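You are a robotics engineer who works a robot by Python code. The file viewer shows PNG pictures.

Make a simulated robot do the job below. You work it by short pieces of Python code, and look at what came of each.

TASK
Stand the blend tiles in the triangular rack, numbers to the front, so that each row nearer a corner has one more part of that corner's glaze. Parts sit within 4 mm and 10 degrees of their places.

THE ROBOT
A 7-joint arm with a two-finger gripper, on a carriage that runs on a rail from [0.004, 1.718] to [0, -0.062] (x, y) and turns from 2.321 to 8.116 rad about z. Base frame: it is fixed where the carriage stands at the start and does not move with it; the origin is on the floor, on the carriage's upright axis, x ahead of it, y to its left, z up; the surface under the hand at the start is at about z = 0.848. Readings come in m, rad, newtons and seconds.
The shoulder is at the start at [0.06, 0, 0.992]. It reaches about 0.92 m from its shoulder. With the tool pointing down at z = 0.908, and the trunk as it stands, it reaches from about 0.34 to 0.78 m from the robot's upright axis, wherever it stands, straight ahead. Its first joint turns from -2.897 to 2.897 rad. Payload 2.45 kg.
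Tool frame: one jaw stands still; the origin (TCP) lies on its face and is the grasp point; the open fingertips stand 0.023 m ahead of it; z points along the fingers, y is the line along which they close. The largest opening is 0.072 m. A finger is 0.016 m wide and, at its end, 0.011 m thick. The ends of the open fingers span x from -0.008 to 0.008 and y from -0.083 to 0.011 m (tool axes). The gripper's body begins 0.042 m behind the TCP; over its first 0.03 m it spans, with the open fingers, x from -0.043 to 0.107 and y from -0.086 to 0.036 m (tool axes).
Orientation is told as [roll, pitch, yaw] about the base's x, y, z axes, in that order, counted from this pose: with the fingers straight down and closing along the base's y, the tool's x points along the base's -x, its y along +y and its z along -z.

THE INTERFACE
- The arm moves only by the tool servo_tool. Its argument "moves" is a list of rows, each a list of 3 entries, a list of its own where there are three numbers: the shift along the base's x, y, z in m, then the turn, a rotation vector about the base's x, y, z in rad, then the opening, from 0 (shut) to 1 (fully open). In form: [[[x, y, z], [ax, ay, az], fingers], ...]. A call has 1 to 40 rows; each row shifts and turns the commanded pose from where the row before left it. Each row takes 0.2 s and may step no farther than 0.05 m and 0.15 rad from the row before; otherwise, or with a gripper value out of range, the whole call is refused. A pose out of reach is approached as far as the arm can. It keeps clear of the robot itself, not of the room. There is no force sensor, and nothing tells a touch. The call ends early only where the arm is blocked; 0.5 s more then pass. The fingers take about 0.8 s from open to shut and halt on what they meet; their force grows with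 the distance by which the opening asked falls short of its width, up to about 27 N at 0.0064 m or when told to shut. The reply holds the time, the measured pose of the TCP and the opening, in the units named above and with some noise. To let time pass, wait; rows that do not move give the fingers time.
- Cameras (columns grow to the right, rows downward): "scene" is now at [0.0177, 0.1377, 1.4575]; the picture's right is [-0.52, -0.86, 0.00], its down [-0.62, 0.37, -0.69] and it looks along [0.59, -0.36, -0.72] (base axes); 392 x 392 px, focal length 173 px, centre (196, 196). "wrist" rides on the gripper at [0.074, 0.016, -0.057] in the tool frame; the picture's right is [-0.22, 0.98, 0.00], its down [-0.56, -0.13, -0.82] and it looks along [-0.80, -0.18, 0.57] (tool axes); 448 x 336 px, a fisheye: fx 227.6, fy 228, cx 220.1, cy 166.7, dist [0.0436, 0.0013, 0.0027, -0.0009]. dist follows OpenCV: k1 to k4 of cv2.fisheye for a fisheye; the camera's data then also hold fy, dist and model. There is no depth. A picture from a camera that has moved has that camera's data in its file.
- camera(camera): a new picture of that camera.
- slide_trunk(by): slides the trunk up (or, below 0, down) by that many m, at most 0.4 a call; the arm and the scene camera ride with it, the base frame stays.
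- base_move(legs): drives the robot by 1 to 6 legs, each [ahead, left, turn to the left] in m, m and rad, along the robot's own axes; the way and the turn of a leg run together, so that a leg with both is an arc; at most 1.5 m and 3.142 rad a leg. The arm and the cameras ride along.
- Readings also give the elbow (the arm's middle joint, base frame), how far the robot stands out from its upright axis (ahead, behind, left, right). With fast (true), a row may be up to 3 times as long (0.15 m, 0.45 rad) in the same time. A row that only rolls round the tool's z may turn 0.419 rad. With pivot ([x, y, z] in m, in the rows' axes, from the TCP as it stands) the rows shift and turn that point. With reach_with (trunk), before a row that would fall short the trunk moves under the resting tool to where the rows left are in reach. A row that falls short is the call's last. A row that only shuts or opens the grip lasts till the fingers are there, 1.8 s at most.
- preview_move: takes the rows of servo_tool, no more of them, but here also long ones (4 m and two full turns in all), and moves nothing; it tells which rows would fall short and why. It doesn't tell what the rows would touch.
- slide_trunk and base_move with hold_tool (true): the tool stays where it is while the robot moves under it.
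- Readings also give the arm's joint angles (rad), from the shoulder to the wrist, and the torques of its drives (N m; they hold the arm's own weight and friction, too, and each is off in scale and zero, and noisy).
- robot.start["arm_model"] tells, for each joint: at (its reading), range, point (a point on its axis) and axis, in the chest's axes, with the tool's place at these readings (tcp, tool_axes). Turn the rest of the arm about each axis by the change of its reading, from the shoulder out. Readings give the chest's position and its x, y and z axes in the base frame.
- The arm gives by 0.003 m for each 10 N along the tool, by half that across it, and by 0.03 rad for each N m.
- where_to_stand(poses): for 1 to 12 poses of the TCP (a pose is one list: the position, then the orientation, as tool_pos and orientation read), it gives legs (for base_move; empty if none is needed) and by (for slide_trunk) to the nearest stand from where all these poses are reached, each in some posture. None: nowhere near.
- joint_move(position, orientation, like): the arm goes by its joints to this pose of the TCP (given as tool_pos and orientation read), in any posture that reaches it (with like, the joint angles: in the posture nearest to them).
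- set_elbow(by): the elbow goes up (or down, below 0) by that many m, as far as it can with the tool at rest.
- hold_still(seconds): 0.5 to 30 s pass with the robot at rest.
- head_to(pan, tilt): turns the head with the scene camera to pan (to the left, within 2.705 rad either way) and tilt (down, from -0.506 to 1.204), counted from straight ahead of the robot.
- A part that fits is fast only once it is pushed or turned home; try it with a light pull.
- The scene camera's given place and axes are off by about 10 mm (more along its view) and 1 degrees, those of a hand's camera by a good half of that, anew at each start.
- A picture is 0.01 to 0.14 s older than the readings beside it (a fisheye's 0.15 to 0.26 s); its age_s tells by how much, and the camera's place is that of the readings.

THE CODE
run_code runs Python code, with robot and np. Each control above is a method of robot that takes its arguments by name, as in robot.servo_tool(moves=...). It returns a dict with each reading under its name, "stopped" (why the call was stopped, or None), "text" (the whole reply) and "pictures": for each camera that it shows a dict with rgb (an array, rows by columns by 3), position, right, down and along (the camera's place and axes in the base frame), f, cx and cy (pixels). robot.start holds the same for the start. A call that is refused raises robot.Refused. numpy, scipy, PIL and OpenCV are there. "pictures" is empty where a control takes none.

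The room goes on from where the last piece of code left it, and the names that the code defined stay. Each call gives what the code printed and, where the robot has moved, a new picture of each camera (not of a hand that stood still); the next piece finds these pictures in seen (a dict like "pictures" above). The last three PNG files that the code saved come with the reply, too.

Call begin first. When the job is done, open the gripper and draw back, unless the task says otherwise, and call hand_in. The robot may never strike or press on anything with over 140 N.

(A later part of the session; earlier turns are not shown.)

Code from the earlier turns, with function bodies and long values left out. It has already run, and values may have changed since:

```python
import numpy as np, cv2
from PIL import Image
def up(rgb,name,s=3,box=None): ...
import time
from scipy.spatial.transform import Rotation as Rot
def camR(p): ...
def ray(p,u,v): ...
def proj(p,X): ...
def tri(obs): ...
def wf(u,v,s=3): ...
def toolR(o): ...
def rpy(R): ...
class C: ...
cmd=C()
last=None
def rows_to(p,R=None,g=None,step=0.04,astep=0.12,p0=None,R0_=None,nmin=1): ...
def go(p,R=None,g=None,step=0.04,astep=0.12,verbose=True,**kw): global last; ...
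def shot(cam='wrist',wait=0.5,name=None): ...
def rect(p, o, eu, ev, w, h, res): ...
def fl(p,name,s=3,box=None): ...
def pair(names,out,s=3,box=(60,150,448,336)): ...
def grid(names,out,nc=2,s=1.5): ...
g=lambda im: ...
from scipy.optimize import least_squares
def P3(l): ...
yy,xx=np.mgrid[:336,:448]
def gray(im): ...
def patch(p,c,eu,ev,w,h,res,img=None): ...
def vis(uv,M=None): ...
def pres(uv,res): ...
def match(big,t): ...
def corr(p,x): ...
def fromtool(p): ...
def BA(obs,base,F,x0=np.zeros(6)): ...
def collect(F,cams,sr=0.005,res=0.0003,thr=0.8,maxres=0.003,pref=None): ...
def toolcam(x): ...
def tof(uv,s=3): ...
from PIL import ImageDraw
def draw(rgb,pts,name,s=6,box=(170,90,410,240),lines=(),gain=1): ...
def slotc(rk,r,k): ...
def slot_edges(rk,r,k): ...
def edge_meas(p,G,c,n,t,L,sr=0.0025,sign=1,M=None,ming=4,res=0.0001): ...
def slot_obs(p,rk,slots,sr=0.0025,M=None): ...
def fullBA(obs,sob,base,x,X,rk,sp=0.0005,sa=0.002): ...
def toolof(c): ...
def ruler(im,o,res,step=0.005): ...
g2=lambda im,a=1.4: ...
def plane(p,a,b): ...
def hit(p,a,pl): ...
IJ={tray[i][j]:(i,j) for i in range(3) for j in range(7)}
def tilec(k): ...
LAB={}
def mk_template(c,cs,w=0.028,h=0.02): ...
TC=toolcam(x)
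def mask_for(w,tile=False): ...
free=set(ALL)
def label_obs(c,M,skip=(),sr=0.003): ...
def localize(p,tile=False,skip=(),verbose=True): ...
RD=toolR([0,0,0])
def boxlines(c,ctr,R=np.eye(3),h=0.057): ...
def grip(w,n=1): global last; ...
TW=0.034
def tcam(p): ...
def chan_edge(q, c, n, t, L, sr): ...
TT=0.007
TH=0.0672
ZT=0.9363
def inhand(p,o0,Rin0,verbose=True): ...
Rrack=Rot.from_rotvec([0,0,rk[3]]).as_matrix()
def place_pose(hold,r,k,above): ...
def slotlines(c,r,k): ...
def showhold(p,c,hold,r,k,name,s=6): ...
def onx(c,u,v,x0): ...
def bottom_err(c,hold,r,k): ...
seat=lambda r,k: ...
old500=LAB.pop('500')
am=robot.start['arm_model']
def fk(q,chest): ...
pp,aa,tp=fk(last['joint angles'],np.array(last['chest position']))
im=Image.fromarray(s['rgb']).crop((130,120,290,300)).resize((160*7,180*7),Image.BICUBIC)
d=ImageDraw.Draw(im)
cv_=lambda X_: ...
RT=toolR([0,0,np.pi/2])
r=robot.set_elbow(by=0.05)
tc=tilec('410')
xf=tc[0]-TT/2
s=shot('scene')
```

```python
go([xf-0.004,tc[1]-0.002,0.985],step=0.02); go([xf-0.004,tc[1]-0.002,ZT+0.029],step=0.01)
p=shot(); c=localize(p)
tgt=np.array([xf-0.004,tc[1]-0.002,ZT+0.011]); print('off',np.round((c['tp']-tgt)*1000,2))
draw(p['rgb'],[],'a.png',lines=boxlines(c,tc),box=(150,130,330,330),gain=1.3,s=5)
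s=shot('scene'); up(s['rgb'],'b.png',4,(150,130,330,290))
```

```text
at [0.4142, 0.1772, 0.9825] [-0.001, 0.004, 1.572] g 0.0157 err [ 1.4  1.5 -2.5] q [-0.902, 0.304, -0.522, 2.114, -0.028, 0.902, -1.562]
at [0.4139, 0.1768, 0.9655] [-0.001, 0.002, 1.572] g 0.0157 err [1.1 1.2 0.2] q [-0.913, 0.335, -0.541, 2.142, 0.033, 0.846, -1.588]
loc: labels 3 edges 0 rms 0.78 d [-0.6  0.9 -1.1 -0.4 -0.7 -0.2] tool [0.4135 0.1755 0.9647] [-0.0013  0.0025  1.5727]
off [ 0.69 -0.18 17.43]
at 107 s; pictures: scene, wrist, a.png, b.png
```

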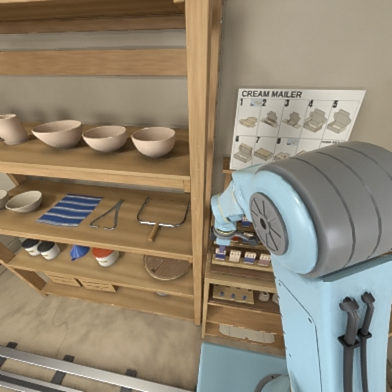

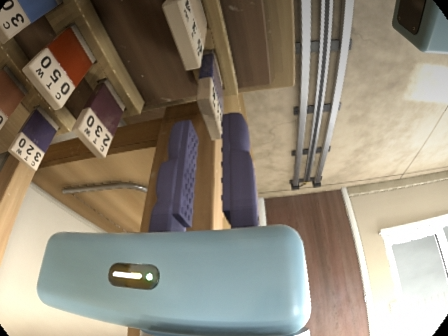

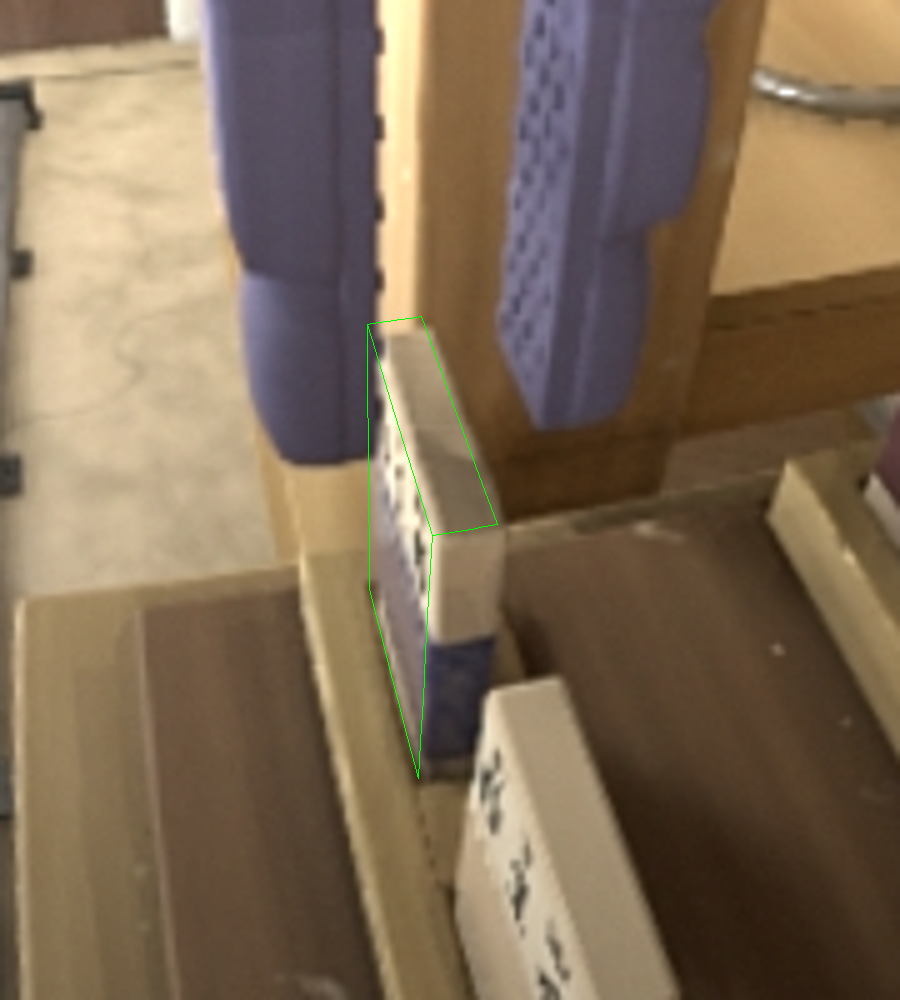

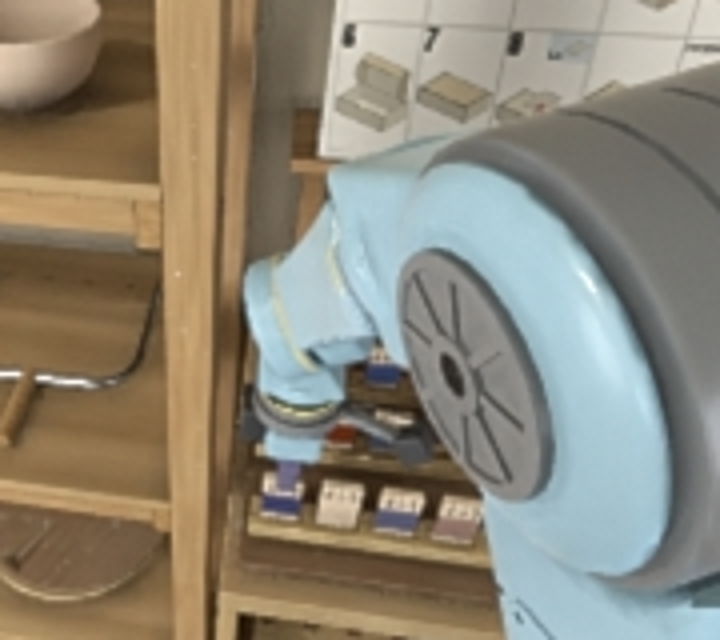

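```python
def tilefit(p,o0,Rin0,mode,inslot=False,sig=None,verbose=True):
    q=tcam(p); v=np.zeros(6)
    sig=np.array(sig if sig is not None else [0.001,0.0005,0.0004,0.005,0.02,0.01])
    def pose(v): return o0+v[:3],Rot.from_rotvec(v[3:]).as_matrix()@Rin0
    def edges(v):
        o,R=pose(v); ex,ey,ez=R.T; f=o-ex*TT/2
        if mode=='w':
            E=[(f+ey*b-ez*z,ez,ey,0.01,0.003) for z in((0,0.0209) if inslot else (0,0.0209,0.0516,TH)) for b in(0.009,-0.009)]
            E+=[(f-ez*z-ey*TW/2,ey,ez,0.008,0.0018) for z in ((0.03,0.042) if inslot else (0.03,0.045,0.06))]+[(o+ex*TT/2-ez*z+ey*TW/2,ey,ez,0.006,0.0018) for z in ((0.04,) if inslot else (0.04,0.06))]
        else:
            s=o-ey*TW/2
            E=[(s-ez*z,ez,ex,0.004,0.003) for z in((0,0.0209) if inslot else (0,0.0209,0.0516,TH))]
            E+=[(s+ex*TT/2-ez*z,ex,ez,0.008,0.0018) for z in((0.014,0.03,0.042) if inslot else (0.014,0.03,0.045,0.06))]
            E+=[(s-ex*TT/2-ez*z,ex,ez,0.008,0.0015) for z in((0.007,0.03) if inslot else (0.007,0.03,0.06))]
        return E
    for it in range(2):
        ob=[(i,chan_edge(q,*e[:4],e[4] if it==0 else 0.0015)) for i,e in enumerate(edges(v))]; ob=[(i,m_) for i,m_ in ob if m_ and m_[2]>8]
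        def res(v,split=False):
            E=edges(v); r=np.array([(proj(q,E[i][0])-m_[0])@m_[1]/(0.25 if m_[2]>30 else 0.6) for i,m_ in ob])
            if split: return r
            return np.r_[np.sign(r)*np.sqrt(np.log1p((r/2)**2))*2,v/sig]
        v=least_squares(res,v,x_scale=0.001).x
    o,R=pose(v); rms=np.sqrt((res(v,True)**2).mean())
    if verbose: print('tilefit n',len(ob),'rms',np.round(rms,2),'v',np.round(v*1000,1),'top',np.round(o*1000,1),'bottom',np.round((o-R[:,2]*TH)*1000,1))
    tilefit.q=(len(ob),rms,v)
    return o,R
go(cmd.p*[1,1,0]+[0,0,ZT+0.0115],step=0.006)
p=shot(); c=localize(p)
o,R=tilefit(p,c['tR'].T@(tc-c['tp']),c['tR'].T,'t',True,[0.001,0.001,0.0004,0.002,0.002,0.002])
gap=-o[1]-TT/2; print('gap',gap)
draw(p['rgb'],[],'a.png',lines=boxlines(tcam(p),o,R),box=(170,130,330,310),gain=1.3,s=4)
```

```text
at [0.4127, 0.1766, 0.9475] [-0.001, 0.002, 1.572] g 0.0157 err [-0.1  1.  -0.3] q [-0.892, 0.367, -0.518, 2.162, 0.08, 0.789, -1.599]
loc: labels 3 edges 0 rms 0.46 d [-1.5  0.8 -0.9 -0.3 -0.9 -0.4] tool [0.4127 0.175  0.948 ] [-0.0005  0.0029  1.5721]
tilefit n 6 rms 2.7 v [ 0.5 -0.4  0.   0.  -0.   0. ] top [-2.2 -8.  11.7] bottom [-2.4 -8.  78.9]
gap 0.004537295931146363
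at 108 s; pictures: scene, wrist, a.png
```

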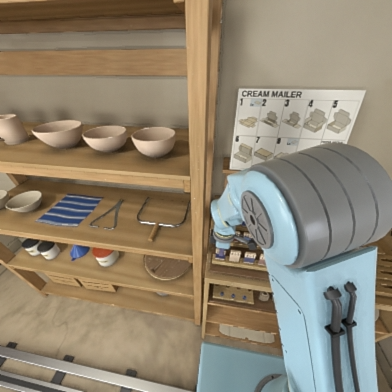

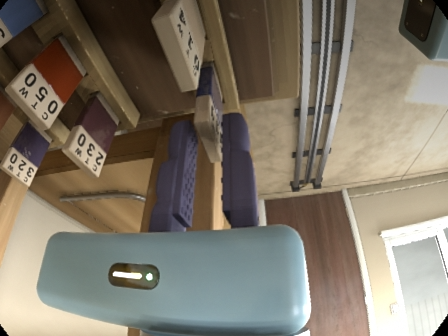

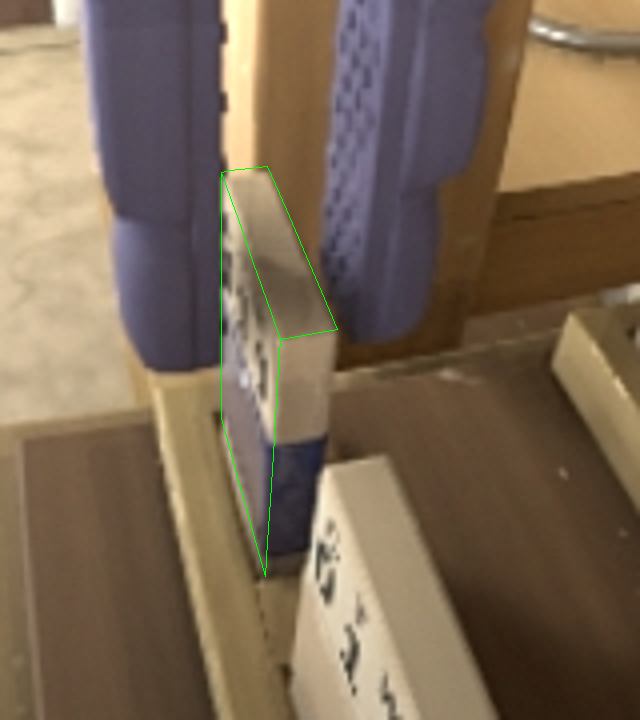

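```python
go(cmd.p+[0.0042,0,0],step=0.002)
p=shot(); c=localize(p)
o,R=tilefit(p,c['tR'].T@(tc-c['tp']),c['tR'].T,'t',True,[0.001,0.001,0.0004,0.002,0.002,0.002])
gap=-o[1]-TT/2; print('gap',gap)
if -0.001<gap<0.0008:
    print(grip(0.0105),grip(0.0065),grip(0.0))
    p=shot(); cg=localize(p)
    o0=cg['tR'].T@(tc-cg['tp']); o0[1]=-TT/2+0.0006; Rin0=cg['tR'].T
    go(cmd.p+[0,0,0.02],step=0.005); go(cmd.p+[0,-0.003,0.07],step=0.02)
    go(cmd.p+[0,-0.06,0.01],step=0.02)
    LABold={'500':old500}; LABold['410']=LAB.pop('410')
    p=shot(); c=localize(p)
    hold=tilefit(p,o0,Rin0,'t',False,[0.0007,0.0005,0.0004,0.005,0.01,0.005])
    draw(p['rgb'],[],'a.png',lines=boxlines(tcam(p),*hold,h=TH),box=(170,130,330,310),gain=1.3,s=5)
```

```text
at [0.4168, 0.1766, 0.9479] [-0.001, 0.002, 1.572] g 0.0157 err [-0.2  1.   0.1] q [-0.883, 0.375, -0.515, 2.149, 0.079, 0.796, -1.606]
loc: labels 3 edges 0 rms 0.54 d [-0.2  0.3 -1.1 -0.4 -0.4 -0.3] tool [0.4175 0.1758 0.9477] [-0.0004  0.0031  1.5722]
tilefit n 6 rms 1.5 v [ 0.2  0.3  0.2 -0.8 -0.4 -0.1] top [-1.6 -2.5 11.6] bottom [-1.9 -2.4 78.8]
gap -0.0009767921632924887
0.0109 0.0081 0.0081
loc: labels 3 edges 0 rms 0.55 d [-0.1  0.3 -1.  -0.4 -0.4 -0.3] tool [0.4175 0.1758 0.9478] [-0.0005  0.0031  1.5723]
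at [0.4166, 0.1763, 0.9691] [-0.001, 0.002, 1.572] g 0.0081 err [-0.4  0.7  1.3] q [-0.901, 0.333, -0.531, 2.126, 0.019, 0.862, -1.587]
at [0.4174, 0.1744, 1.0369] [-0.003, 0.002, 1.572] g 0.0081 err [ 0.4  1.8 -0.9] q [-0.927, 0.22, -0.55, 2.023, -0.157, 1.094, -1.562]
at [0.4157, 0.1143, 1.0461] [-0.001, 0.002, 1.572] g 0.0081 err [-1.3  1.6 -1.7] q [-0.836, 0.15, -0.583, 2.077, -0.199, 1.105, -1.672]
loc: labels 5 edges 0 rms 0.34 d [-0.4  0.2 -0.2 -0.1 -0.4 -0.3] tool [0.4163 0.113  1.0469] [-0.0012  0.0027  1.5719]
tilefit n 11 rms 1.26 v [ 0.5 -0.8  0.   4.4 -2.6 -1.2] top [-1.4 -3.7 11.5] bottom [-1.8 -4.  78.7]
at 121 s; pictures: scene, wrist, a.png
```

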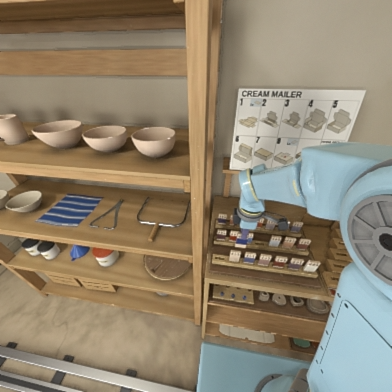

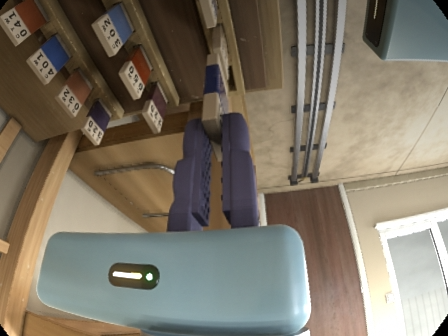

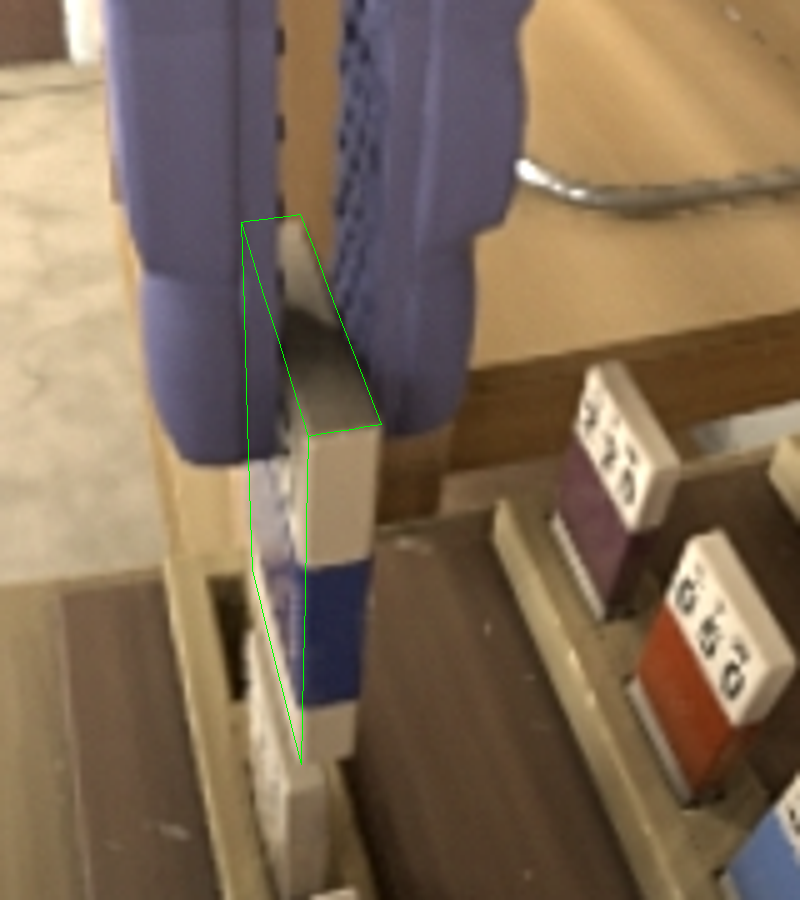

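```python
TT=0.008
o0[1]=-TT/2+0.0002
hold=tilefit(p,o0,Rin0,'t',False,[0.0007,0.0003,0.0004,0.003,0.01,0.003])
def mask_for(w,tile=False):
    m=np.zeros((336,448),np.uint8)
    cv2.fillPoly(m,[P3([(405,0),(405,100),(430,310),(490,345),(1180,320),(1215,300),(1245,120),(1200,70),(930,0)])],1)
    def box(x0,x1,y0,y1,z0,z1):
        Pp=np.array([[a,b,c] for a in(x0,x1) for b in(y0,y1) for c in np.linspace(z0,z1,6)])
        cv2.fillConvexPoly(m,cv2.convexHull(proj(TC,Pp).round().astype(np.int32)),1)
    box(-0.009,0.009,-0.001,0.014,-0.04,0.024); box(-0.009,0.009,-w-0.016,-w+0.001,-0.04,0.024)
    if tile and w>0.025: box(-0.005,0.005,-0.034,0.001,0.004,tile)
    elif tile: box(-0.02,0.017,-0.009,0.001,0.004,tile)
    m[np.hypot(xx-220,yy-167)>245]=1; m[:2]=1;m[-2:]=1;m[:,:2]=1;m[:,-2:]=1
    return cv2.dilate(m,np.ones((3,3),np.uint8))
P_,R_=place_pose(hold,4,0,0.008); print(P_,rpy(R_))
go([0.50,-0.1,1.06]); go([0.56,P_[1],1.06],R_); go([P_[0],P_[1],1.06]); go(P_+[0,0,0.012],step=0.015)
p=shot(); c=localize(p,tile=0.08)
e,a=bottom_err(c,hold,4,0); print(np.round(e*1000,2),a)
def showhold(p,c,hold,r,k,name,s=6,box=(170,150,340,330)):
    return draw(p['rgb'],[],name,lines=boxlines(c,c['tp']+c['tR']@hold[0],c['tR']@hold[1],h=TH)+slotlines(c,r,k),box=box,gain=1.4,s=s)
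showhold(p,c,hold,4,0,'a.png',5)
```

```text
tilefit n 10 rms 2.07 v [ 0.3  0.1  0.2  0.1 -1.8 -0.1] top [-1.6 -3.7 11.7] bottom [-1.9 -3.7 78.9]
[ 0.59161 -0.32641  0.9892 ] [-0.00044  0.00485  1.561  ]
at [0.4997, -0.1003, 1.0612] [-0.001, 0.0, 1.572] g 0.0081 err [-0.3 -0.3  1.2] q [-0.34, 0.356, -0.73, 1.805, -0.087, 1.272, -2.41]
at [0.5609, -0.3253, 1.0584] [0.002, 0.006, 1.566] g 0.0081 err [ 0.9  1.1 -1.6] q [0.297, 0.689, -0.524, 1.204, -0.14, 1.581, -2.829]
at [0.5913, -0.3246, 1.0587] [0.0, 0.008, 1.562] g 0.0081 err [-0.3  1.8 -1.3] q [0.312, 0.766, -0.503, 1.054, -0.164, 1.667, -2.819]
at [0.5921, -0.324, 0.9986] [0.0, 0.008, 1.562] g 0.0081 err [ 0.5  2.4 -2.6] q [0.305, 0.796, -0.476, 1.176, -0.08, 1.473, -2.758]
loc: labels 1 edges 21 rms 0.53 d [ 0.   0.2  0.8 -0.6 -0.4 -0.4] tool [ 0.5923 -0.3253  1.0004] [0.0001 0.0096 1.5641]
[ 0.63  0.74 19.21] [-0.00472  0.0006   0.00314]
at 126 s; pictures: scene, wrist, a.png
```

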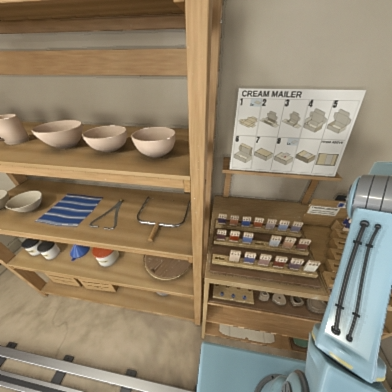

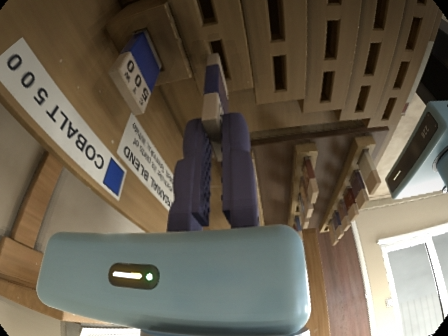

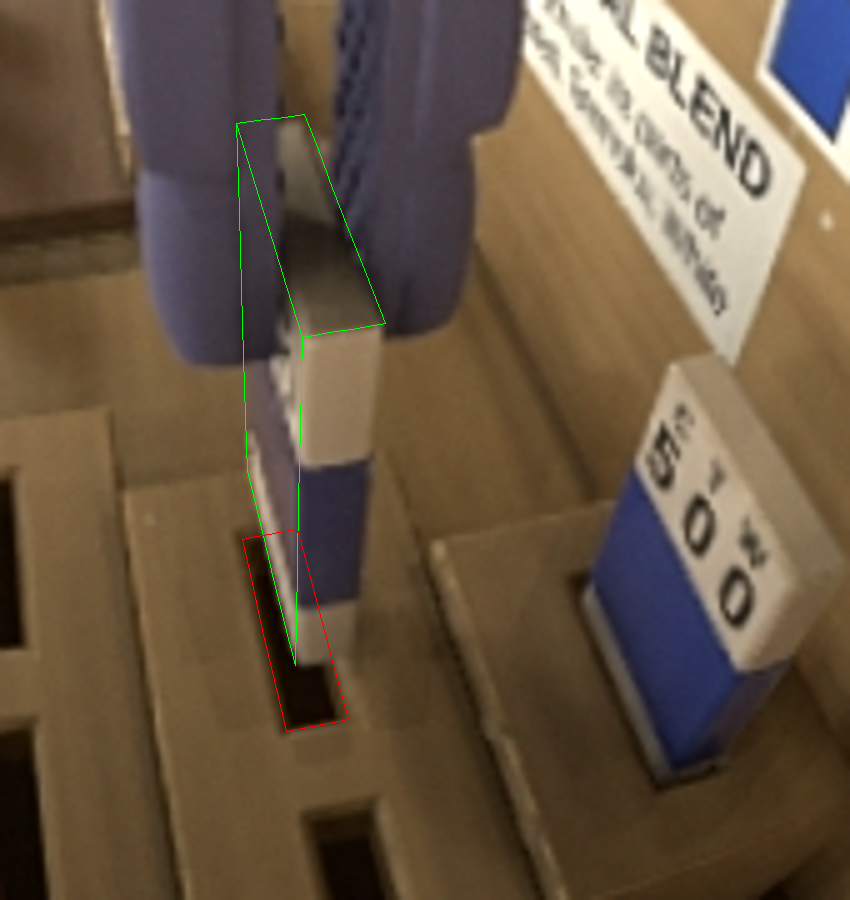

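```python
def insert(hold,r,k,mode,hover=0.006):
    tl=0.082
    for it in range(5):
        p=shot(); c=localize(p,tile=tl,verbose=False); e,a=bottom_err(c,hold,r,k); print(' align',np.round(e*1000,2),np.round(a*1000,1))
        if abs(e[0])<0.0006 and abs(e[1])<0.0006 and e[2]<hover+0.0015: break
        Rn_=Rot.from_rotvec(-a).as_matrix()@cmd.R if np.abs(a).max()>0.006 else cmd.R
        b=cmd.R@(hold[0]-hold[1][:,2]*TH); b2=Rn_@(hold[0]-hold[1][:,2]*TH)
        go(cmd.p-[0.8*e[0],0.8*e[1],e[2]-hover]+b-b2,Rn_,step=0.008,verbose=False)
    else:
        if max(abs(e[0]),abs(e[1]))>0.0012: raise RuntimeError('no alignment')
    go(cmd.p-[0.5*e[0],0.5*e[1],e[2]+0.004],step=0.003,verbose=False)
    p=shot(); c=localize(p,tile=tl,verbose=False); e,a=bottom_err(c,hold,r,k); print(' in4',np.round(e*1000,2),np.round(a*1000,1))
    h2=tilefit(p,*hold,mode,True,[0.002,0.001,0.002,0.01,0.02,0.005],verbose=False); d=h2[0]-hold[0]
    if e[2]>-0.002 or np.abs(d).max()>0.0015: 
        showhold(p,c,hold,r,k,'a.png',5); raise RuntimeError(f'not in: {e} {d}')
    go(cmd.p-[0.5*e[0],0.5*e[1],e[2]+0.012],step=0.003,verbose=False)
    p=shot(); c=localize(p,tile=tl,verbose=False); e,a=bottom_err(c,hold,r,k); print(' in12',np.round(e*1000,2),np.round(a*1000,1))
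    if e[2]>-0.011:
        go(cmd.p-[0,0,min(e[2]+0.012,0.002)],step=0.003,verbose=False)
        p=shot(); c=localize(p,tile=tl,verbose=False); e,a=bottom_err(c,hold,r,k); print(' in12b',np.round(e*1000,2),np.round(a*1000,1))
    h2=tilefit(p,*hold,mode,True,[0.002,0.001,0.002,0.01,0.02,0.005],verbose=False); d=h2[0]-hold[0]; print(' slip',np.round(d*1000,1))
    if e[2]>-0.0102 or np.abs(d).max()>0.0015: 
        showhold(p,c,hold,r,k,'a.png',5); raise RuntimeError(f'not home: {e} {d}')
    return p,c
p,c=insert(hold,4,0,'t'); showhold(p,c,hold,4,0,'a.png',4)
```

```text
align [ 0.61  0.58 19.59] [-4.8  0.6  3.3]
 align [-0.54 -0.74  5.74] [-4.5 -0.9  2.3]
 align [-0.63  0.44  5.65] [-4.8  0.5  3.9]
 align [-0.6   0.3   6.57] [-5.3  0.1  3.8]
 align [0.18 0.03 5.28] [-5.  -0.2  2.9]
 in4 [ 0.41 -0.24 -3.3 ] [-3.3  0.1  3.8]
 in12 [  0.08   0.11 -11.7 ] [-4.5 -1.1  2.5]
 slip [-0.3 -0.1  0.4]
at 134 s; pictures: scene, wrist, a.png
```

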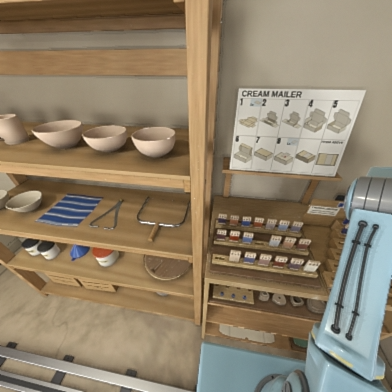

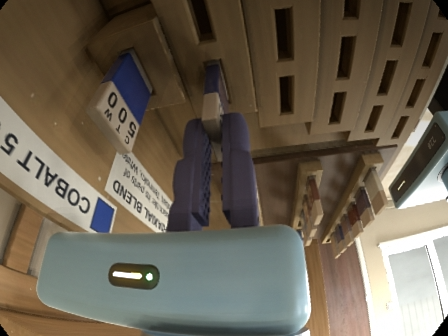

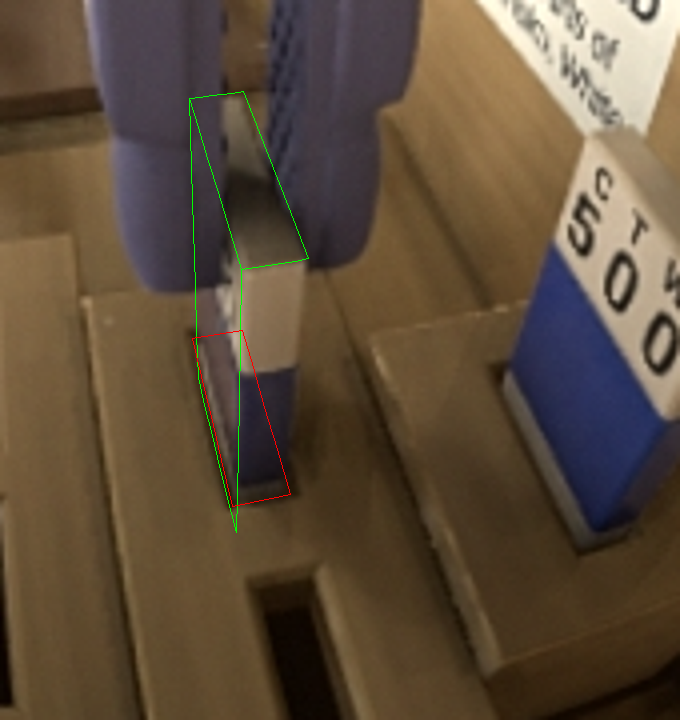

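```python
placed={'500':(5,0)}
def slot_of(k): return int(k[0]),int(k[2])
def release(k,mode):
    r,kk=slot_of(k)
    if mode=='w':
        grip(0.040); go(cmd.p+[0,0.0017,0.0003],step=0.002,verbose=False)
    else:
        grip(0.015); go(cmd.p+[-0.003,0,0.0003],step=0.002,verbose=False)
    go(cmd.p+[0,0,0.024],step=0.006,verbose=False)
    free.discard((r,kk)); placed[k]=(r,kk)
    go(cmd.p+[0,0,0.015],step=0.015,verbose=False)
    p=shot(); c=localize(p,verbose=False); sc=seat(r,kk)
    o,R=tilefit(p,c['tR'].T@(sc-c['tp']),c['tR'].T@Rrack,mode,True,[0.002,0.002,0.0005,0.01,0.01,0.01] ,verbose=False)
    print(' released',k,'top offset mm',np.round((c['tp']+c['tR']@o-sc)*1000,1),'rms',np.round(tilefit.q[1],1))
    im=draw(p['rgb'],[],None,lines=boxlines(c,sc,Rrack,h=0.055),box=(150,170,350,320),gain=1.4,s=3)
    go([cmd.p[0],cmd.p[1],max(1.03,cmd.p[2])],verbose=False)
    return im
def tilec(k):
    i,j=IJ[k]; return np.array([0.4166+0.0899*i-0.00007*(j-3)+TT/2,0.1774-0.052*j-0.0004*(i-1)+0.00005*(j-3),ZT])
def seetile(k,mode):
    p=shot(); c=localize(p,verbose=False); tc=tilec(k)
    o,R=tilefit(p,c['tR'].T@(tc-c['tp']),c['tR'].T,mode,True,[0.0007,0.0007,0.0004,0.002,0.002,0.002],verbose=False)
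    return p,c,o,R
def pick_w(k):
    tc=tilec(k); yl=tc[1]+TW/2
    go([tc[0],yl+0.002,1.03],RD,g=0.040/0.072,verbose=False)
    go([tc[0],yl+0.002,ZT+0.028],step=0.02,verbose=False)
    for it in range(4):
        p,c,o,R=seetile(k,'w'); gap=-o[1]-TW/2+0.0004; print(' hover',k,'x',round(o[0]*1000,1),'gap',round(gap*1000,1),'z',round(o[2]*1000,1),'fit',np.round(tilefit.q[2][:3]*1000,1))
        d=np.array([-o[0],0.0028-gap,0])
        if abs(d[1])<0.0009: break
        go(cmd.p+d*0.8,verbose=False)
    else: raise RuntimeError('hover')
    go(cmd.p+d*0.6+[0,0,0.005-o[2]],step=0.006,verbose=False)
    for it in range(4):
        p,c,o,R=seetile(k,'w'); gap=-o[1]-TW/2+0.0004; print(' down x',round(o[0]*1000,1),'gap',round(gap*1000,1),'z',round(o[2]*1000,1))
        if abs(o[2]-0.005)>0.003 or abs(o[0])>0.003: raise RuntimeError('down')
        if gap<0.0008: break
        go(cmd.p+[-o[0]*0.5,-(gap-0.0004),0],step=0.0015,verbose=False)
    grip(0.0358);grip(0.0315);w=grip(0.024)
    if not 0.031<w<0.035: raise RuntimeError(f'width {w}')
    LABold[k]=LAB.pop(k)
    o0=o.copy(); o0[1]=-TW/2+0.0006
    go(cmd.p+[0,0,0.018],step=0.005,verbose=False); go([cmd.p[0],cmd.p[1],1.045],step=0.025,verbose=False)
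    p=shot(); hold=tilefit(p,o0,R,'w',False,[0.001,0.0005,0.0004,0.004,0.02,0.005]); print(' width',p['gripper_width'])
    pick_w.im=draw(p['rgb'],[],None,lines=boxlines(tcam(p),*hold,h=TH),box=(170,160,330,310),gain=1.2,s=3)
    if tilefit.q[0]<9 or np.abs(tilefit.q[2][:3]).max()>0.002: raise RuntimeError('hold')
    return hold
def carry(hold,k):
    r,kk=slot_of(k); P_,R_=place_pose(hold,r,kk,0.006)
    go([cmd.p[0],cmd.p[1],1.06],verbose=False); go([P_[0],P_[1],1.06],R_,verbose=False)
    go(P_+[0,0,0.012],step=0.025,verbose=False); go(P_,step=0.006,verbose=False)
def sheet(ims,name='a.png',nc=None):
    nc=nc or len(ims); w=max(i.width for i in ims);h=max(i.height for i in ims)
    W=Image.new('RGB',(w*nc,h*((len(ims)+nc-1)//nc)))
    for n,i in enumerate(ims): W.paste(i,(w*(n%nc),h*(n//nc)))
    W.save(name)
im1=release('410','t')
go([0.56,-0.15,1.04],RD,g=0.040/0.072)
hold=pick_w('401')
sheet([im1,pick_w.im])
```

```text
released 410 top offset mm [0.5 0.2 0. ] rms 0.9
at [0.5602, -0.1496, 1.0397] [0.0, 0.001, -0.001] g 0.0396 err [ 0.2  0.4 -0.3] q [-0.347, 0.667, -1.026, 1.583, 0.169, 1.466, -1.211]
 hover 401 x 0.5 gap 3.2 z 26.9 fit [-0.   0.2 -0. ]
 down x -0.7 gap 1.8 z 5.3
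 down x -0.5 gap 0.8 z 5.4
 down x -0.4 gap 0.5 z 5.3
tilefit n 12 rms 0.67 v [-0.1  0.2  0.1 -0.1  1.1 -2.4] top [ -0.5 -16.2   5.4] bottom [ -0.4 -16.2  72.6]
 width 0.033
at 154 s; pictures: scene, wrist, a.png
```

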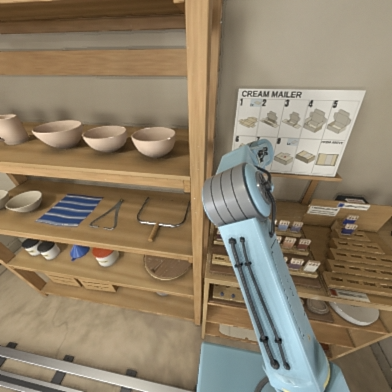

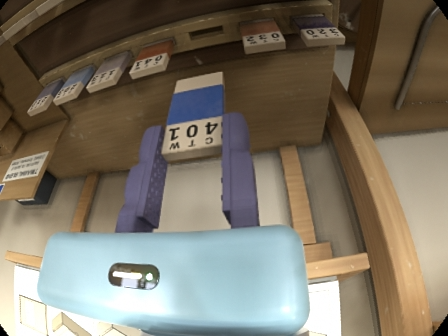

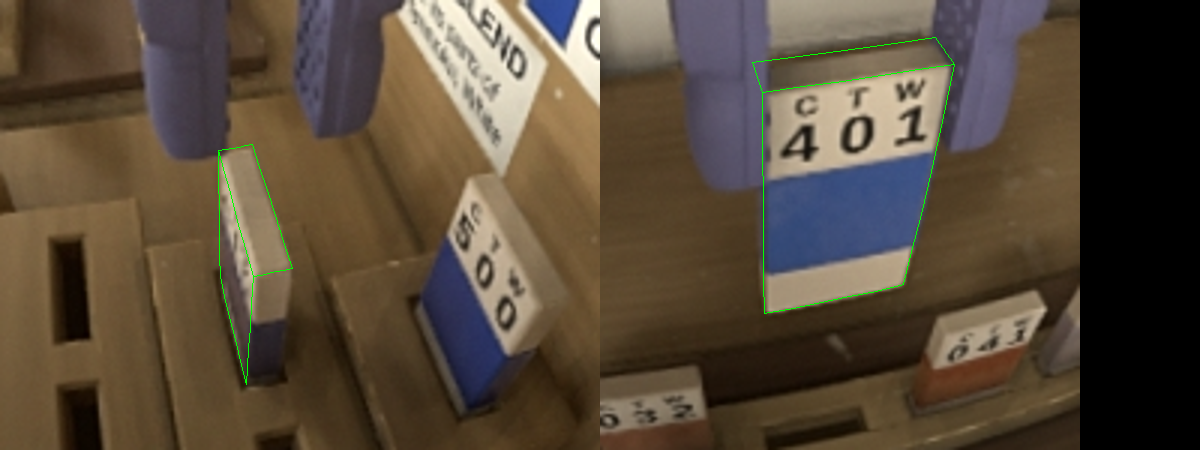

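```python
for a in [(216,795),(180,715),(168,600),(170,555),(140,440)]:
    u,v=np.array([447,335])-(np.array(a)/6+[170,90]-0.5+0.5/6)
    print(np.round(onx(TC,u,v,0.008)*1000,1),np.round(onx(TC,u,v,0.0)*1000,1))
carry(hold,'401')
p,c=insert(hold,4,1,'w'); showhold(p,c,hold,4,1,'a.png',5,(140,150,340,320))
```

```text
[ 8.  11.3 21. ] [ 0.  10.6 29.9]
[ 8.  13.6 10.9] [ 0.  13.2 18.8]
[ 8.  13.6 -1.2] [ 0.  13.2  5.5]
[ 8.  13.1 -5.3] [ 0.  12.7  0.9]
[  8.   14.5 -15.5] [  0.   14.2 -10.3]
 align [-0.3   0.71  4.59] [ 3.3  2.8 -3.3]
 align [-1.02 -0.49  5.7 ] [ 2.2  2.8 -2.3]
 align [-0.26  0.69  6.74] [ 1.2  4.2 -3.4]
 align [-0.16 -0.39  5.22] [ 3.4  3.6 -3.3]
 in4 [-0.22 -0.31 -3.01] [ 3.9  4.5 -3. ]
 in12 [  0.16  -0.29 -11.57] [ 2.7  1.6 -3.4]
 slip [-0.1 -0.2  0.3]
at 166 s; pictures: scene, wrist, a.png
```

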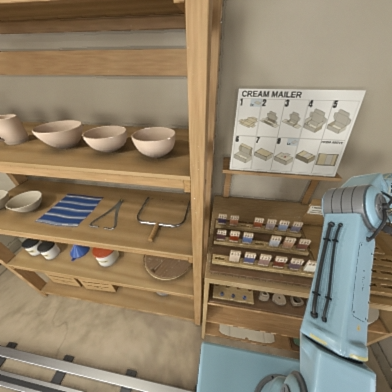

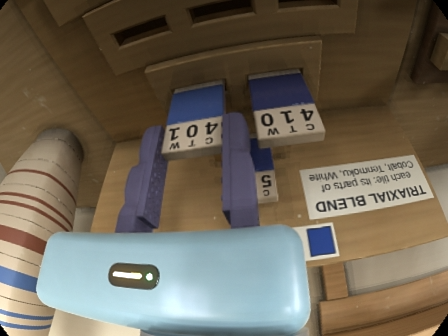

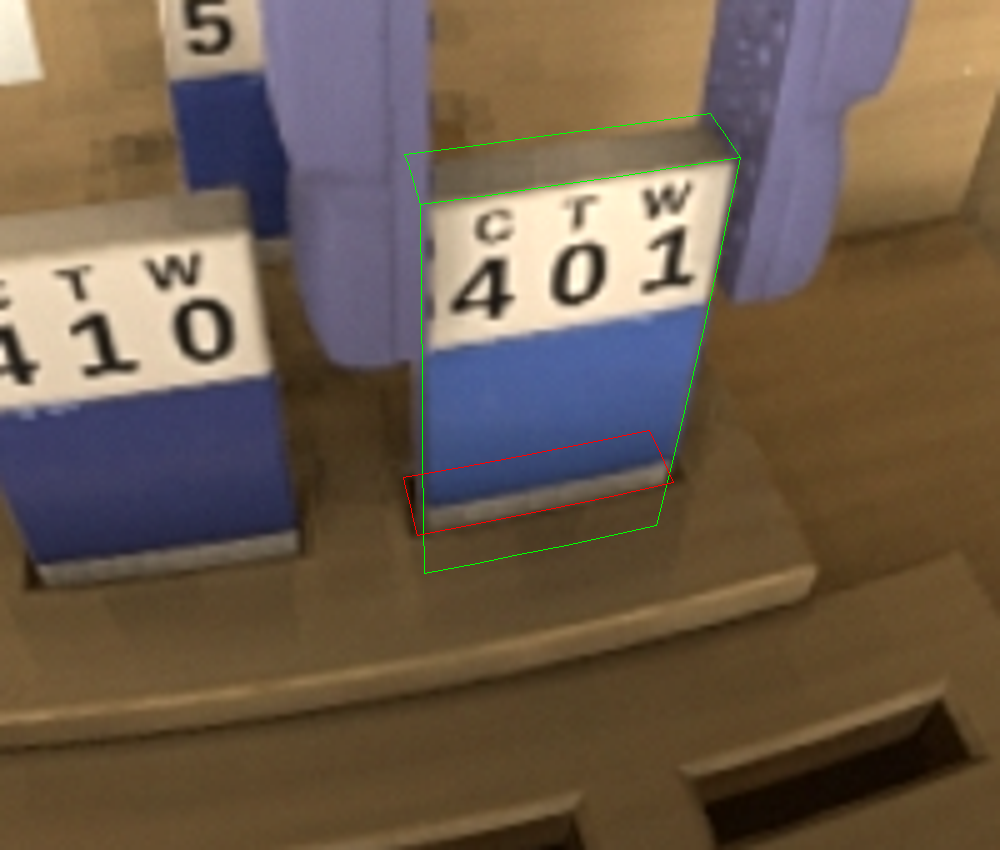

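```python
im1=release('401','w'); im1.save('a.png')
go([0.58,-0.1,1.04],g=0.016/0.072,verbose=False); go([0.58,0.05,1.03],RT)
tc=tilec('320'); xf=tc[0]-TT/2
go([xf-0.004,0.14,0.99]); print(last['elbow'])
s=shot('scene'); up(s['rgb'],'b.png',5,(150,130,330,290))
```

```text
released 401 top offset mm [ 0.6 -1.   0.1] rms 0.1
at [0.5782, 0.0507, 1.0287] [0.003, 0.005, 1.57] g 0.0159 err [-1.8  0.7 -1.3] q [-0.483, 0.531, -0.569, 1.606, -0.058, 1.297, -2.096]
at [0.5911, 0.1409, 0.988] [0.003, 0.005, 1.568] g 0.0159 err [-1.5  0.9 -2. ] q [-0.616, 0.644, -0.562, 1.546, 0.023, 1.251, -1.953]
[0.2919, 0.1363, 1.2943]
at 178 s; pictures: scene, wrist, a.png, b.png
```

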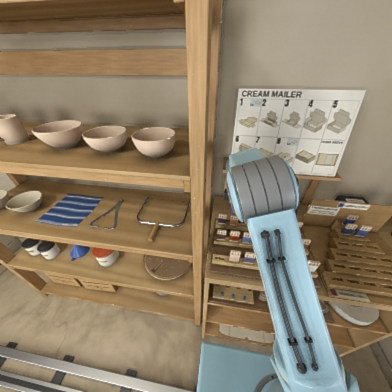

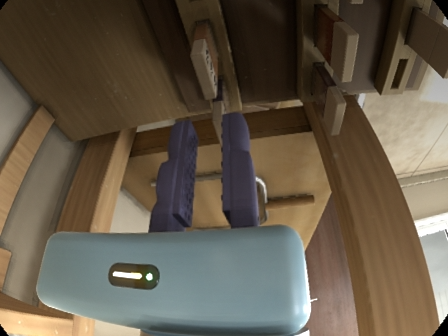

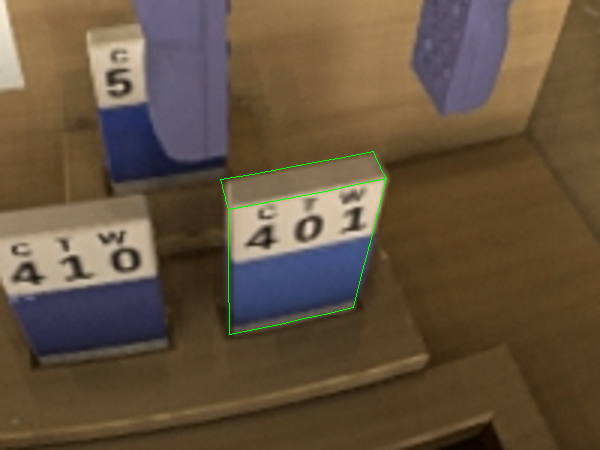

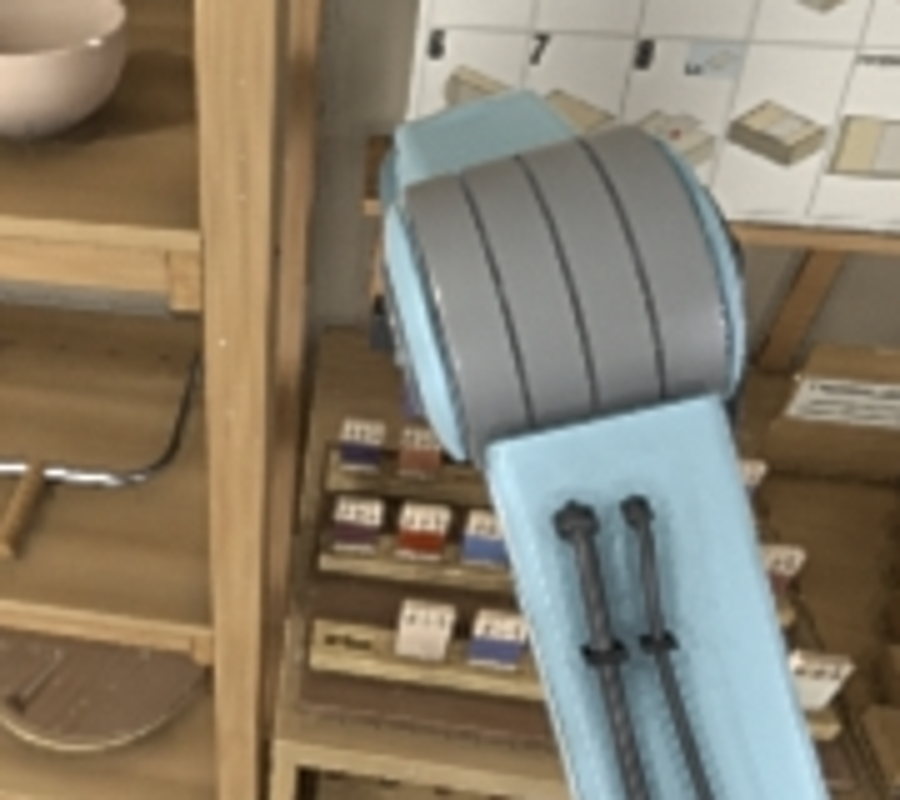

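```python
def pick_t(k):
    tc=tilec(k); xf=tc[0]-TT/2; yy_=tc[1]-0.003
    go([xf-0.004,yy_,0.985],step=0.015,verbose=False); go([xf-0.004,yy_,ZT+0.028],step=0.01)
    p,c,o,R=seetile(k,'t'); gap=-o[1]-TT/2; print(' hover lat',round(o[0]*1000,1),'gap',round(gap*1000,1),'z',round(o[2]*1000,1),'fit',np.round(tilefit.q[2][:3]*1000,1))
    if not 0.0015<gap<0.0065: raise RuntimeError('hover')
    go(cmd.p+[(gap-0.004)*0.7,0,0.008-o[2]],step=0.006,verbose=False)
    for it in range(4):
        p,c,o,R=seetile(k,'t'); gap=-o[1]-TT/2; print(' down lat',round(o[0]*1000,1),'gap',round(gap*1000,1),'z',round(o[2]*1000,1),'fit',np.round(tilefit.q[2][:3]*1000,1))
        if abs(o[2]-0.008)>0.003: raise RuntimeError('down')
        if gap<0.0006: break
        go(cmd.p+[(gap-0.0003)*0.85,0,0],step=0.002,verbose=False)
    grip(0.0115);grip(0.0065);w=grip(0.0)
    if not 0.006<w<0.009: raise RuntimeError(f'width {w}')
    LABold[k]=LAB.pop(k)
    o0=o.copy(); o0[1]=-TT/2+0.0002
    go(cmd.p+[0,0,0.018],step=0.005,verbose=False); go([cmd.p[0],cmd.p[1]-0.004,1.035],step=0.02,verbose=False)
    go(cmd.p+[0,-0.07,0.01],step=0.02,verbose=False)
    p=shot(); hold=tilefit(p,o0,R,'t',False,[0.0007,0.0003,0.0005,0.003,0.01,0.003]); print(' width',p['gripper_width'])
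    pick_w.im=draw(p['rgb'],[],None,lines=boxlines(tcam(p),*hold,h=TH),box=(170,160,330,310),gain=1.2,s=4)
    if tilefit.q[0]<7 or np.abs(tilefit.q[2][:3]).max()>0.002: raise RuntimeError('hold')
    return hold
hold=pick_t('320'); pick_w.im.save('a.png')
```

```text
at [0.5911, 0.1751, 0.9641] [0.004, 0.006, 1.567] g 0.0159 err [-1.5  1.3 -0.2] q [-0.651, 0.689, -0.531, 1.536, 0.049, 1.206, -1.88]
 hover lat -3.0 gap 4.2 z 26.8 fit [-0.2  0.8 -0. ]
 down lat -2.9 gap 3.1 z 7.7 fit [-0.6  1.3  0. ]
 down lat -3.2 gap 1.2 z 8.6 fit [-0.9  0.9 -0. ]
 down lat -3.8 gap 0.1 z 8.3 fit [-1.   0.9 -0. ]
tilefit n 10 rms 0.87 v [-0.2  0.5  0.2  1.3 -1.2  1. ] top [-3.9 -3.3  8.5] bottom [-4.4 -3.6 75.7]
 width 0.008
at 195 s; pictures: scene, wrist, a.png
```

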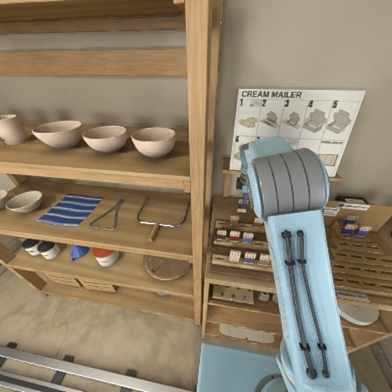

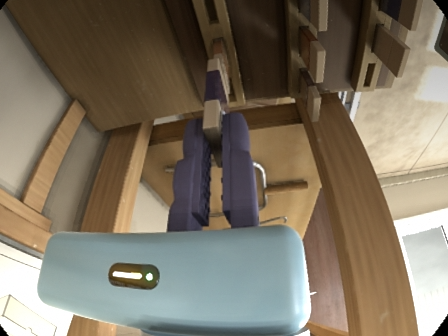

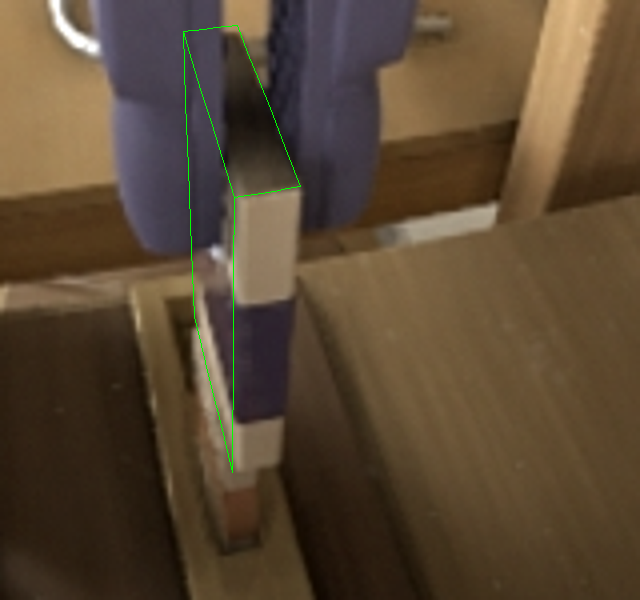

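```python
carry(hold,'320'); print(last['joint angles'])
p,c=insert(hold,3,0,'t'); i0=showhold(p,c,hold,3,0,None,3)
im1=release('320','t'); sheet([i0,im1])
go([0.53,-0.15,1.04],RD,g=0.040/0.072)
```

```text
[0.248, 0.691, -0.506, 1.482, 0.009, 1.25, -2.737]
 align [-1.44  1.01  4.92] [ 2.  -1.5  1.8]
 align [-0.32  0.11  5.84] [ 2.3 -1.3  1.7]
 in4 [ 0.36 -0.84 -3.7 ] [ 3.  -1.3  0.9]
 in12 [ -0.5   -0.78 -11.76] [ 3.3 -0.4  0.8]
 slip [-0.5  0.1  0.6]
 released 320 top offset mm [-1.1 -0.2  0. ] rms 1.3
at [0.5268, -0.1491, 1.0382] [0.003, -0.005, -0.003] g 0.0396 err [-3.2  0.9 -1.8] q [-0.394, 0.595, -1.051, 1.71, 0.171, 1.379, -1.201]
at 212 s; pictures: scene, wrist, a.png
```

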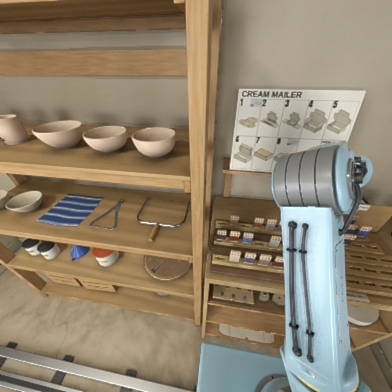

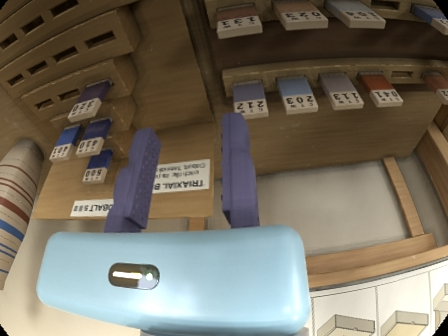

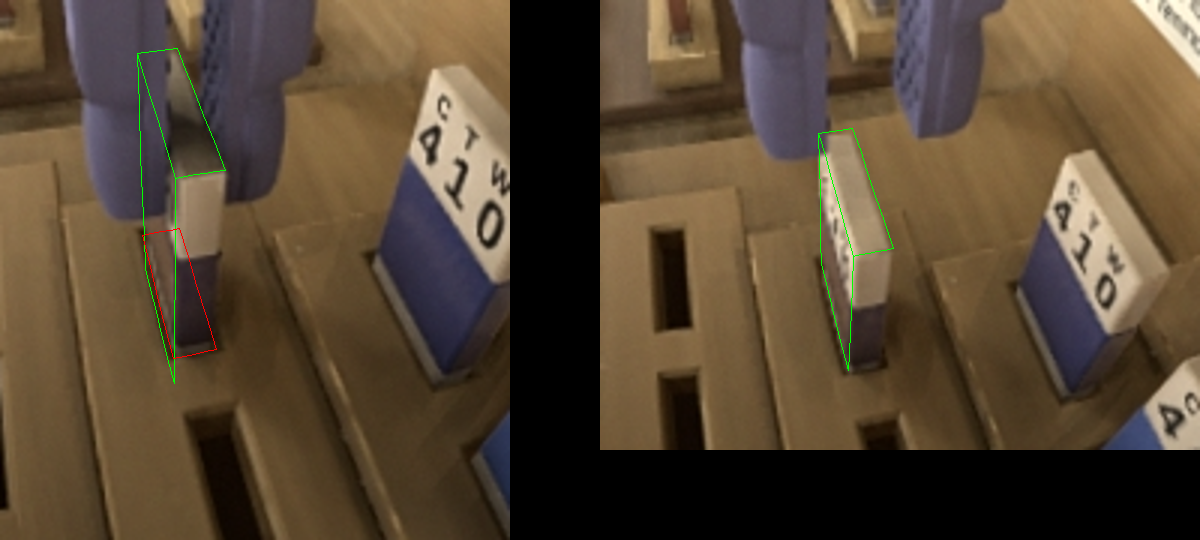

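```python
def do_w(k):
    global hold
    print('==',k); t0=time.time()
    hold=pick_w(k); a=pick_w.im
    carry(hold,k); r,kk=slot_of(k)
    p,c=insert(hold,r,kk,'w')
    b=release(k,'w'); print(' real s',round(time.time()-t0))
    return [a,b]
ims=do_w('311')+do_w('302'); sheet(ims,nc=2)
```

```text
== 311
 hover 311 x -2.1 gap 2.5 z 27.2 fit [-0.2 -0.1 -0. ]
 down x -1.1 gap 2.7 z 5.5
 down x -0.6 gap 0.4 z 5.3
tilefit n 13 rms 1.01 v [ 0.4  0.2  0.2 -0.8  2.7 -1.4] top [ -0.2 -16.2   5.5] bottom [  0.1 -16.4  72.7]
 width 0.033
 align [-2.87  0.61  5.46] [2.6 5.1 5.1]
 align [-0.07  1.04  6.76] [2.5 4.9 5. ]
 align [0.07 0.01 5.53] [1.5 3.7 5.3]
 in4 [ 0.18 -0.48 -4.95] [1.7 5.  5.3]
 in12 [  0.12  -0.13 -11.37] [0.6 4.9 5.7]
 slip [-0.2 -0.4  0.4]
 released 311 top offset mm [ 0.7 -0.6  0. ] rms 0.2
 real s 39
== 302
 hover 302 x -2.4 gap 1.6 z 28.0 fit [-0.1  0.2 -0. ]
 hover 302 x -0.0 gap 3.3 z 28.5 fit [-0.2  0.   0. ]
 down x 1.0 gap 3.1 z 4.3
 down x 0.6 gap 0.0 z 4.4
tilefit n 13 rms 1.01 v [-0.6  0.2  0.3  0.1 -4.3 -2.5] top [ -0.  -16.2   4.6] bottom [  0.1 -16.3  71.8]
 width 0.0327
 align [-1.51  1.82  4.79] [ 3.   1.2 -1.4]
 align [-0.29  0.68  6.84] [ 3.6  0.5 -1.1]
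 align [ 0.31 -0.3   5.63] [ 2.6  1.  -0.6]
 in4 [-0.57  0.12 -4.15] [ 2.7  0.9 -2.2]
 in12 [ -0.05   0.18 -11.45] [ 4.2  1.1 -0.3]
 slip [-0.2 -0.3  0.4]
 released 302 top offset mm [ 0.1 -0.5  0. ] rms 0.2
 real s 48
at 267 s; pictures: scene, wrist, a.png
```

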